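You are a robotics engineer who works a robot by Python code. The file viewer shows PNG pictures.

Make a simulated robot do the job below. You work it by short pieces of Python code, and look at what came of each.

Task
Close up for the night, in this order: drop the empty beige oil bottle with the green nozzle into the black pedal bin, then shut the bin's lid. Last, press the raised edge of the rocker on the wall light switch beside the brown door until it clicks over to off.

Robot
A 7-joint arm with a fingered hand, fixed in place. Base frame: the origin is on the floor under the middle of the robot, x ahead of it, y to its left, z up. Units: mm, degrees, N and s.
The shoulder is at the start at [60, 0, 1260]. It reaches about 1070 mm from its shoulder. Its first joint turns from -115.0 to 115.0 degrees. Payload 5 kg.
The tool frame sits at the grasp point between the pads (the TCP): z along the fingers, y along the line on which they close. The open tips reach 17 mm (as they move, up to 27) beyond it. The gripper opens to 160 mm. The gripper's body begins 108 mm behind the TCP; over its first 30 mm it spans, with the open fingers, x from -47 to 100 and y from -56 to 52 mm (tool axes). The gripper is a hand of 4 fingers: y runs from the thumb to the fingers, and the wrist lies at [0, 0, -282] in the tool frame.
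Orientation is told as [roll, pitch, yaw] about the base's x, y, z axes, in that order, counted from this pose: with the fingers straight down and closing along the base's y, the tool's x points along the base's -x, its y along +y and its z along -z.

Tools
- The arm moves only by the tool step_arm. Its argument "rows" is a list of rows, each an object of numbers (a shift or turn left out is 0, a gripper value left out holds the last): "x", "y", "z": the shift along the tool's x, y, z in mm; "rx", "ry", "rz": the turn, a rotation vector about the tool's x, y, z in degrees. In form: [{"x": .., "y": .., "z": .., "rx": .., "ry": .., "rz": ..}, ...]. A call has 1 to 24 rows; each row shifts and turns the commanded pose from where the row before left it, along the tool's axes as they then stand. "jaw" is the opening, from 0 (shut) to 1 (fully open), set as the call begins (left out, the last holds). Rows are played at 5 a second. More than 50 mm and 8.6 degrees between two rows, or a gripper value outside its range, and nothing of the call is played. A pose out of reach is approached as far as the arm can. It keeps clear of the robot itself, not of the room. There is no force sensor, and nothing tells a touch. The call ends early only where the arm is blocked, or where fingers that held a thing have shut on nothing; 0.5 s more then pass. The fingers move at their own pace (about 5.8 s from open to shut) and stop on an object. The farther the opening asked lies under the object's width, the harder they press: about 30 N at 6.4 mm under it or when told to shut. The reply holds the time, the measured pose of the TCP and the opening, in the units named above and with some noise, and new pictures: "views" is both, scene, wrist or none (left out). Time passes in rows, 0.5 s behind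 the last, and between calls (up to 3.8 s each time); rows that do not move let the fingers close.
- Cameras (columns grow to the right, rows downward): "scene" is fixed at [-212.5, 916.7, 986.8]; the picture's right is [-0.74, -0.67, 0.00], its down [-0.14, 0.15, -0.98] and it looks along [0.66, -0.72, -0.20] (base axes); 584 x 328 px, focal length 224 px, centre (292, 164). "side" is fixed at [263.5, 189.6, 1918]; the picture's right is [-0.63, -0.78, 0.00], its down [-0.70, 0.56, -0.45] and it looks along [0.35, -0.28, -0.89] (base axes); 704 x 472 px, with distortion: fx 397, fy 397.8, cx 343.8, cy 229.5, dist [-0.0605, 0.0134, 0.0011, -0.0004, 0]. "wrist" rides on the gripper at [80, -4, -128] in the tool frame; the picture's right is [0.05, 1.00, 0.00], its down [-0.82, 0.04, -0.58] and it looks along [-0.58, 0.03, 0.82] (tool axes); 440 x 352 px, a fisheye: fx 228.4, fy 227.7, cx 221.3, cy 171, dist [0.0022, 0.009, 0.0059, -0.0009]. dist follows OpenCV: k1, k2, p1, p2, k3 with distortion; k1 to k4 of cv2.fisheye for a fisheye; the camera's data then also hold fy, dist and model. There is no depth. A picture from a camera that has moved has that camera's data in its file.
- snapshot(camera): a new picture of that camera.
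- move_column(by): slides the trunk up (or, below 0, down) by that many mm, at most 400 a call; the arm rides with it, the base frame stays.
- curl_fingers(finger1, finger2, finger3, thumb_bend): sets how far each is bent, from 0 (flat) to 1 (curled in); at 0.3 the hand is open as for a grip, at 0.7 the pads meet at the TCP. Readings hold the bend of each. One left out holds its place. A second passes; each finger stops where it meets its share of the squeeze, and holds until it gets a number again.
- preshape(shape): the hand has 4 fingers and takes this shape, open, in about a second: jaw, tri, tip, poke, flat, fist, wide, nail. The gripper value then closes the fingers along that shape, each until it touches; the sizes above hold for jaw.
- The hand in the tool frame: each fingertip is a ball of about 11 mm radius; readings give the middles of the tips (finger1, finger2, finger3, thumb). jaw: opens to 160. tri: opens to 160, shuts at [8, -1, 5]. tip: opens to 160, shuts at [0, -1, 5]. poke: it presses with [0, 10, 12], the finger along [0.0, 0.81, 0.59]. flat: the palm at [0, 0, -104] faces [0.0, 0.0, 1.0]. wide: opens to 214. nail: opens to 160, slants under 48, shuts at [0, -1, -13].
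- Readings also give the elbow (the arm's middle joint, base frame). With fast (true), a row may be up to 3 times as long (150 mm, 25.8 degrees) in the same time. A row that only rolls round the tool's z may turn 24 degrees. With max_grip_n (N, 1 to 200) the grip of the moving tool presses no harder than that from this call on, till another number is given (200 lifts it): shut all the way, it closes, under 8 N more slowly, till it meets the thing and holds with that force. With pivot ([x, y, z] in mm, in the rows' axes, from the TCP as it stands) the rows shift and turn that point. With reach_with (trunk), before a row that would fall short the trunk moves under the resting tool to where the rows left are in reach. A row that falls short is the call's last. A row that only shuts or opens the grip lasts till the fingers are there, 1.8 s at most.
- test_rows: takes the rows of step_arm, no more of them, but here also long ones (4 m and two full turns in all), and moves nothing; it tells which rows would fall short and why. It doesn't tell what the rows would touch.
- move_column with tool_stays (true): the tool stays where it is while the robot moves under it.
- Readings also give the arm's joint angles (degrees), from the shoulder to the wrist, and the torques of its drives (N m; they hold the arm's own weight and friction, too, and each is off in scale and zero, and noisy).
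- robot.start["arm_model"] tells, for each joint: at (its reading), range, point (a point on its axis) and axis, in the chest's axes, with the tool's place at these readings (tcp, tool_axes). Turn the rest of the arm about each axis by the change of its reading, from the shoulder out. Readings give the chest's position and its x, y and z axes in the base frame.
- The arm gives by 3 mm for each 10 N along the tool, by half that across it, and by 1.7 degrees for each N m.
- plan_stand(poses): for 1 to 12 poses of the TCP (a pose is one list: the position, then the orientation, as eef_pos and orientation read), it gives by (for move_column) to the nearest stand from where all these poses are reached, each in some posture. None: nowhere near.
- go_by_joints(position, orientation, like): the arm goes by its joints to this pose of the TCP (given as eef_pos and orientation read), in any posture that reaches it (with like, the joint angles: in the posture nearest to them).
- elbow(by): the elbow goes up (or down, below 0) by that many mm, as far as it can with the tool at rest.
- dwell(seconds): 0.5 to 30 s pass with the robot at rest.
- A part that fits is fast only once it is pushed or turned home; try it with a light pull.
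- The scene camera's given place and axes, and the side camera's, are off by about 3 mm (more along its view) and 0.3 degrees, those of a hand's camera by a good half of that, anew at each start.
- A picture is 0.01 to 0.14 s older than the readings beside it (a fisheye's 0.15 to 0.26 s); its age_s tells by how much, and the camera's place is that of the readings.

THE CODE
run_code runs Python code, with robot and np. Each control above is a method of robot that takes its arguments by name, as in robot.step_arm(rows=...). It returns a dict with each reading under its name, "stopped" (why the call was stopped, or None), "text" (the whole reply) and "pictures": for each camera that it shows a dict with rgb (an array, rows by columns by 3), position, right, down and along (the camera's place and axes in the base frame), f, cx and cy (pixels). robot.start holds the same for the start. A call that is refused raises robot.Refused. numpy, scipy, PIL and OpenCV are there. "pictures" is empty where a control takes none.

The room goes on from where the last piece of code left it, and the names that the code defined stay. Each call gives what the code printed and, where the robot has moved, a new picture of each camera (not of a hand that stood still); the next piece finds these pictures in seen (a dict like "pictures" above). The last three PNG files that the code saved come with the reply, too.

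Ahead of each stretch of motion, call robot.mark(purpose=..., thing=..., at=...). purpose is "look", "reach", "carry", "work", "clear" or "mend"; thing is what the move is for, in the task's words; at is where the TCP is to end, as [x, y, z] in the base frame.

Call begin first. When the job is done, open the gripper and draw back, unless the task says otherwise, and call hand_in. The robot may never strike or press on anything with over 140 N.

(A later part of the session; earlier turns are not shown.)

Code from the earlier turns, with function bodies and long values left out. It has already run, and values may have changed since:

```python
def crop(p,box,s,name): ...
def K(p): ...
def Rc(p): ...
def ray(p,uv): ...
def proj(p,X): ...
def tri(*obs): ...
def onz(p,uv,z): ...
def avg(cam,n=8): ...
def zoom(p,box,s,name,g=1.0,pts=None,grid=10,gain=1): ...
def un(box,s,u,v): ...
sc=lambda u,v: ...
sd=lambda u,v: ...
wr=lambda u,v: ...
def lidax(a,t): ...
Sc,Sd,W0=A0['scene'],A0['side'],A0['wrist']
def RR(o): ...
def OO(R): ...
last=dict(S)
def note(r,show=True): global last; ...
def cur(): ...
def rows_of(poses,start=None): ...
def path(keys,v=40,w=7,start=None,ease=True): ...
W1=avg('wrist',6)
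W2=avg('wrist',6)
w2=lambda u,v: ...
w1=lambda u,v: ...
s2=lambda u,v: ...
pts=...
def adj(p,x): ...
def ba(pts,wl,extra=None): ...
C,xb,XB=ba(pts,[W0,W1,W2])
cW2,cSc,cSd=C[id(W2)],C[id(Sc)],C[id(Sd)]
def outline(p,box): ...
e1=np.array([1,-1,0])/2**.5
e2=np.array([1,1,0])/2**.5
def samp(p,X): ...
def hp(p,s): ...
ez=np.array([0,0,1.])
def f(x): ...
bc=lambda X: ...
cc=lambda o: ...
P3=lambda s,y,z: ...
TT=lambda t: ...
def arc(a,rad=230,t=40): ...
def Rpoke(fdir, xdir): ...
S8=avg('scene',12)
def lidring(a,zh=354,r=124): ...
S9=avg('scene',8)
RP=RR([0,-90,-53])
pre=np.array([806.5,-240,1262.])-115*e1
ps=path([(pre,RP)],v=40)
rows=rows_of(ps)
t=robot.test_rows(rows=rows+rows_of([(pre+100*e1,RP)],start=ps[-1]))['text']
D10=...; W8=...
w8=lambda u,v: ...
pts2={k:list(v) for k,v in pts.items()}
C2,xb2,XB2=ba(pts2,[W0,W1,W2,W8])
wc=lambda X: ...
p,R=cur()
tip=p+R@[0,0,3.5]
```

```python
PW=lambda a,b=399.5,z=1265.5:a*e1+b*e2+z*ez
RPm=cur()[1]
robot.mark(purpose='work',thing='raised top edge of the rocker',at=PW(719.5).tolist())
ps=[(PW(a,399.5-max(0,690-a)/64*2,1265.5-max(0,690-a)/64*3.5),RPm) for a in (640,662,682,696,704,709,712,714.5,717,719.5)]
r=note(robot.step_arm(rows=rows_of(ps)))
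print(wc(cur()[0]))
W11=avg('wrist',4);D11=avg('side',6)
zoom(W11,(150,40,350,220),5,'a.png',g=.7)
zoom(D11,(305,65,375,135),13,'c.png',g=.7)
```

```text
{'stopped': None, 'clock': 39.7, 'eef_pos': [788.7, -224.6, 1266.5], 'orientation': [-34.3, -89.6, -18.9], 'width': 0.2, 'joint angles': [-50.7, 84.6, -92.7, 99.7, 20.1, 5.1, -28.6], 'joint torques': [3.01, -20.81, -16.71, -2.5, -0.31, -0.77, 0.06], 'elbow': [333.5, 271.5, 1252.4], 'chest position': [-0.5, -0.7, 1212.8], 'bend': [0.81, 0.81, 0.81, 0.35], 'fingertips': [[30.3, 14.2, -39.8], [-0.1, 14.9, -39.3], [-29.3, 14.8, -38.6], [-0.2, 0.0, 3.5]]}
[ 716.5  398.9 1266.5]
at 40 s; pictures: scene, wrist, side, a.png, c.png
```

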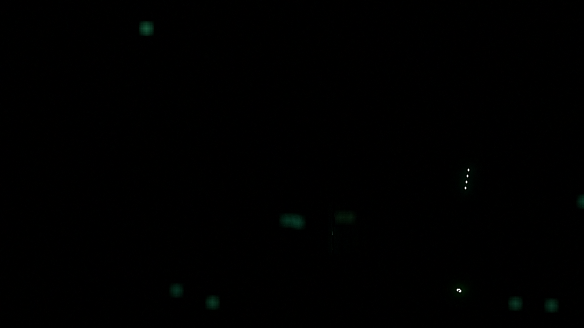

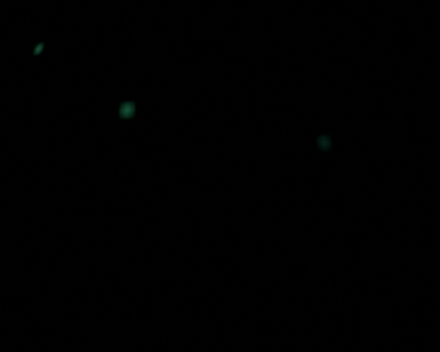

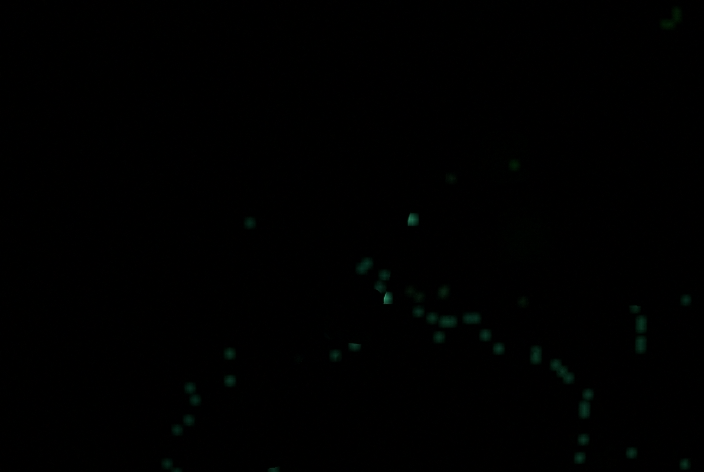

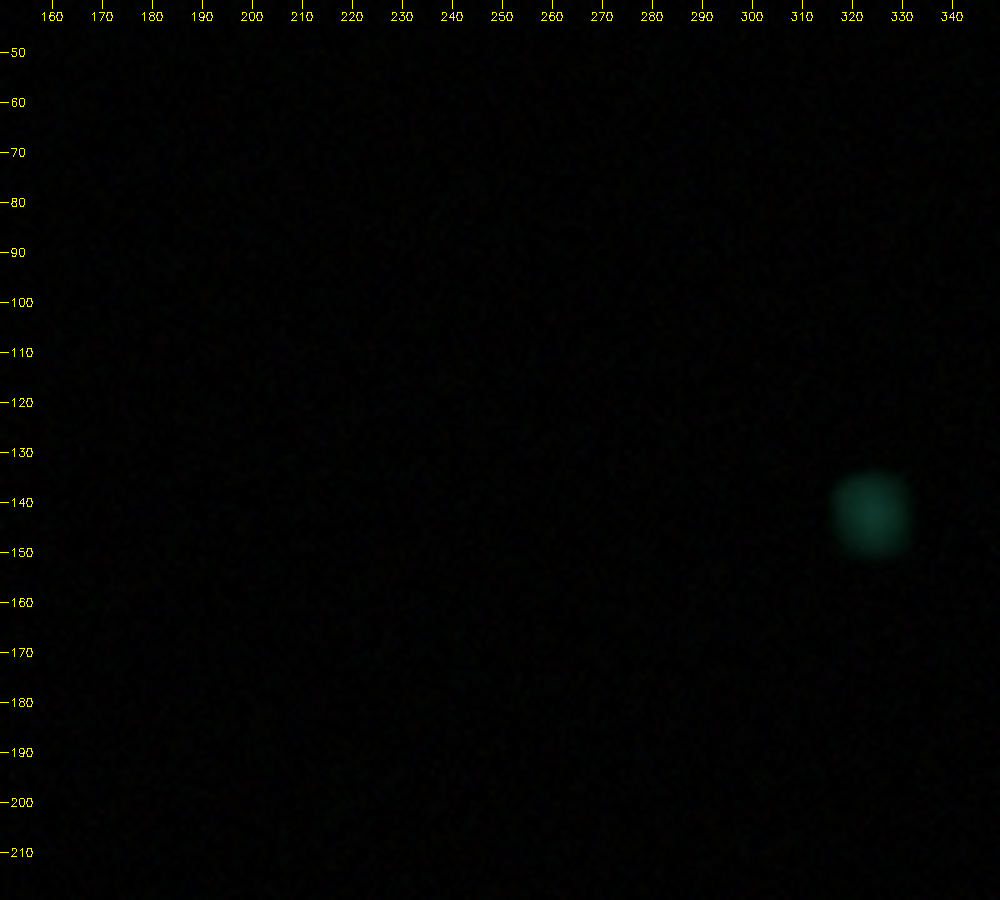

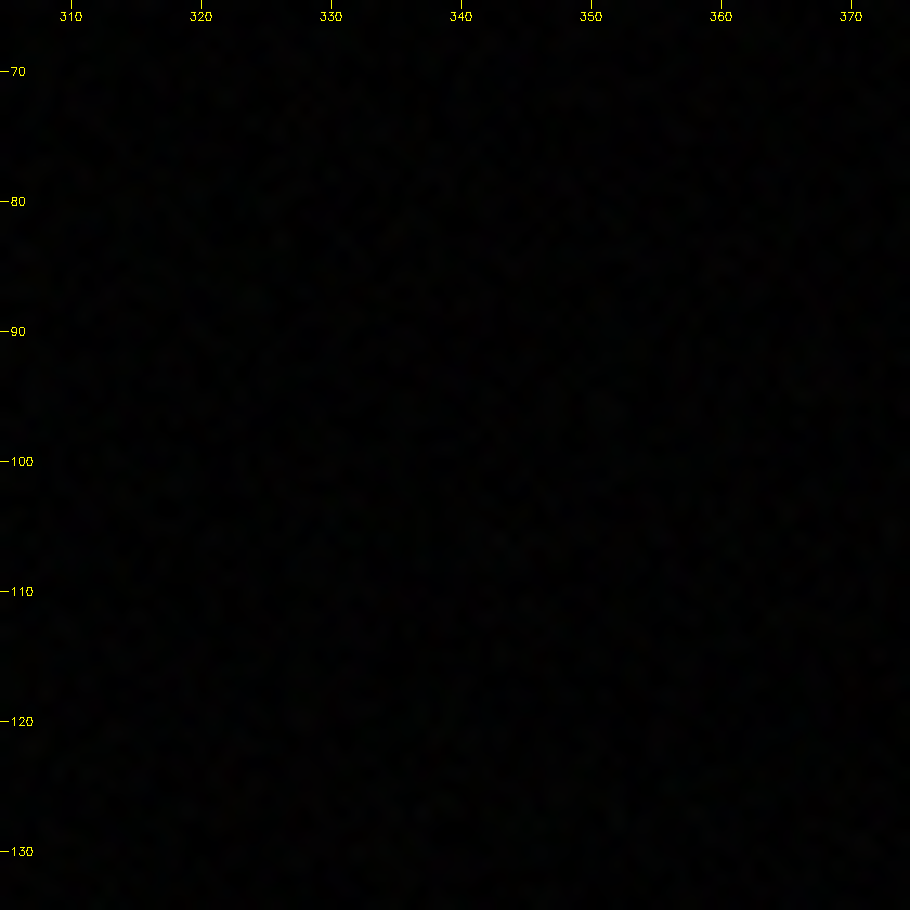

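```python
robot.mark(purpose='clear',thing='wall light switch',at=PW(590).tolist())
r=note(robot.step_arm(rows=rows_of(path([(PW(590),cur()[1])],v=35))))
r=note(robot.preshape(shape='jaw'))
```

```text
{'stopped': None, 'clock': 41.4, 'eef_pos': [701.3, -136.8, 1266.7], 'orientation': [-39.6, -89.7, -13.6], 'width': 0.2, 'joint angles': [-69.4, 86.1, -95.2, 115.7, 18.3, 8.3, -28.6], 'joint torques': [1.24, -16.51, -15.82, -1.87, -0.42, -0.33, 0.03], 'elbow': [230.2, 345.2, 1246.0], 'chest position': [-0.1, -1.1, 1212.9], 'bend': [0.81, 0.81, 0.81, 0.34], 'fingertips': [[30.3, 14.2, -39.8], [-0.1, 14.9, -39.3], [-29.3, 14.8, -38.6], [0.2, 0.6, 5.3]]}
{'stopped': None, 'clock': 42.3, 'eef_pos': [701.5, -136.6, 1266.5], 'orientation': [-39.0, -89.7, -14.1], 'width': 158.1, 'joint angles': [-69.3, 86.2, -95.2, 115.6, 18.3, 8.5, -28.6], 'joint torques': [0.53, -17.44, -15.72, -1.53, -0.33, -0.44, 0.06], 'elbow': [231.7, 347.5, 1241.0], 'chest position': [-0.2, -1.0, 1212.9], 'bend': [0.32, 0.33, 0.32, 0.3], 'fingertips': [[30.5, 86.0, 7.9], [0.1, 84.9, 7.3], [-29.9, 86.5, 8.2], [-0.1, -90.1, 6.5]]}
at 42 s; pictures: scene, wrist, side
```

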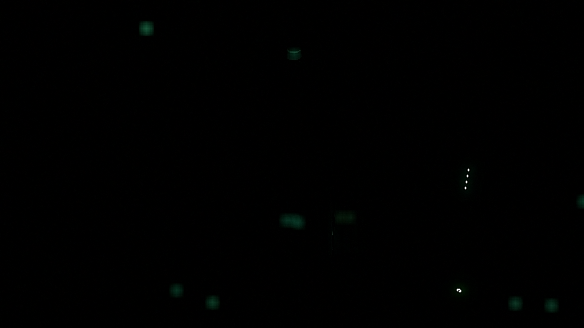

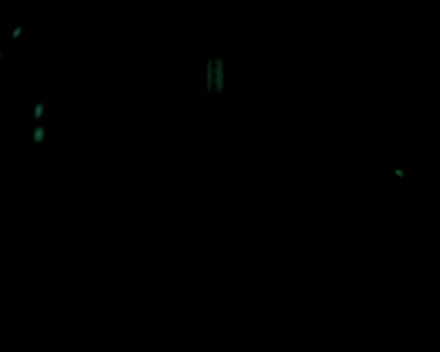

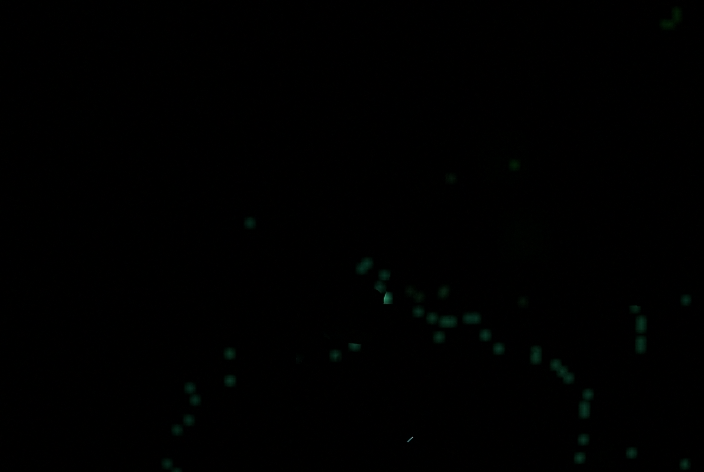

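Request:
hand_in()

```text
Handed in.
```

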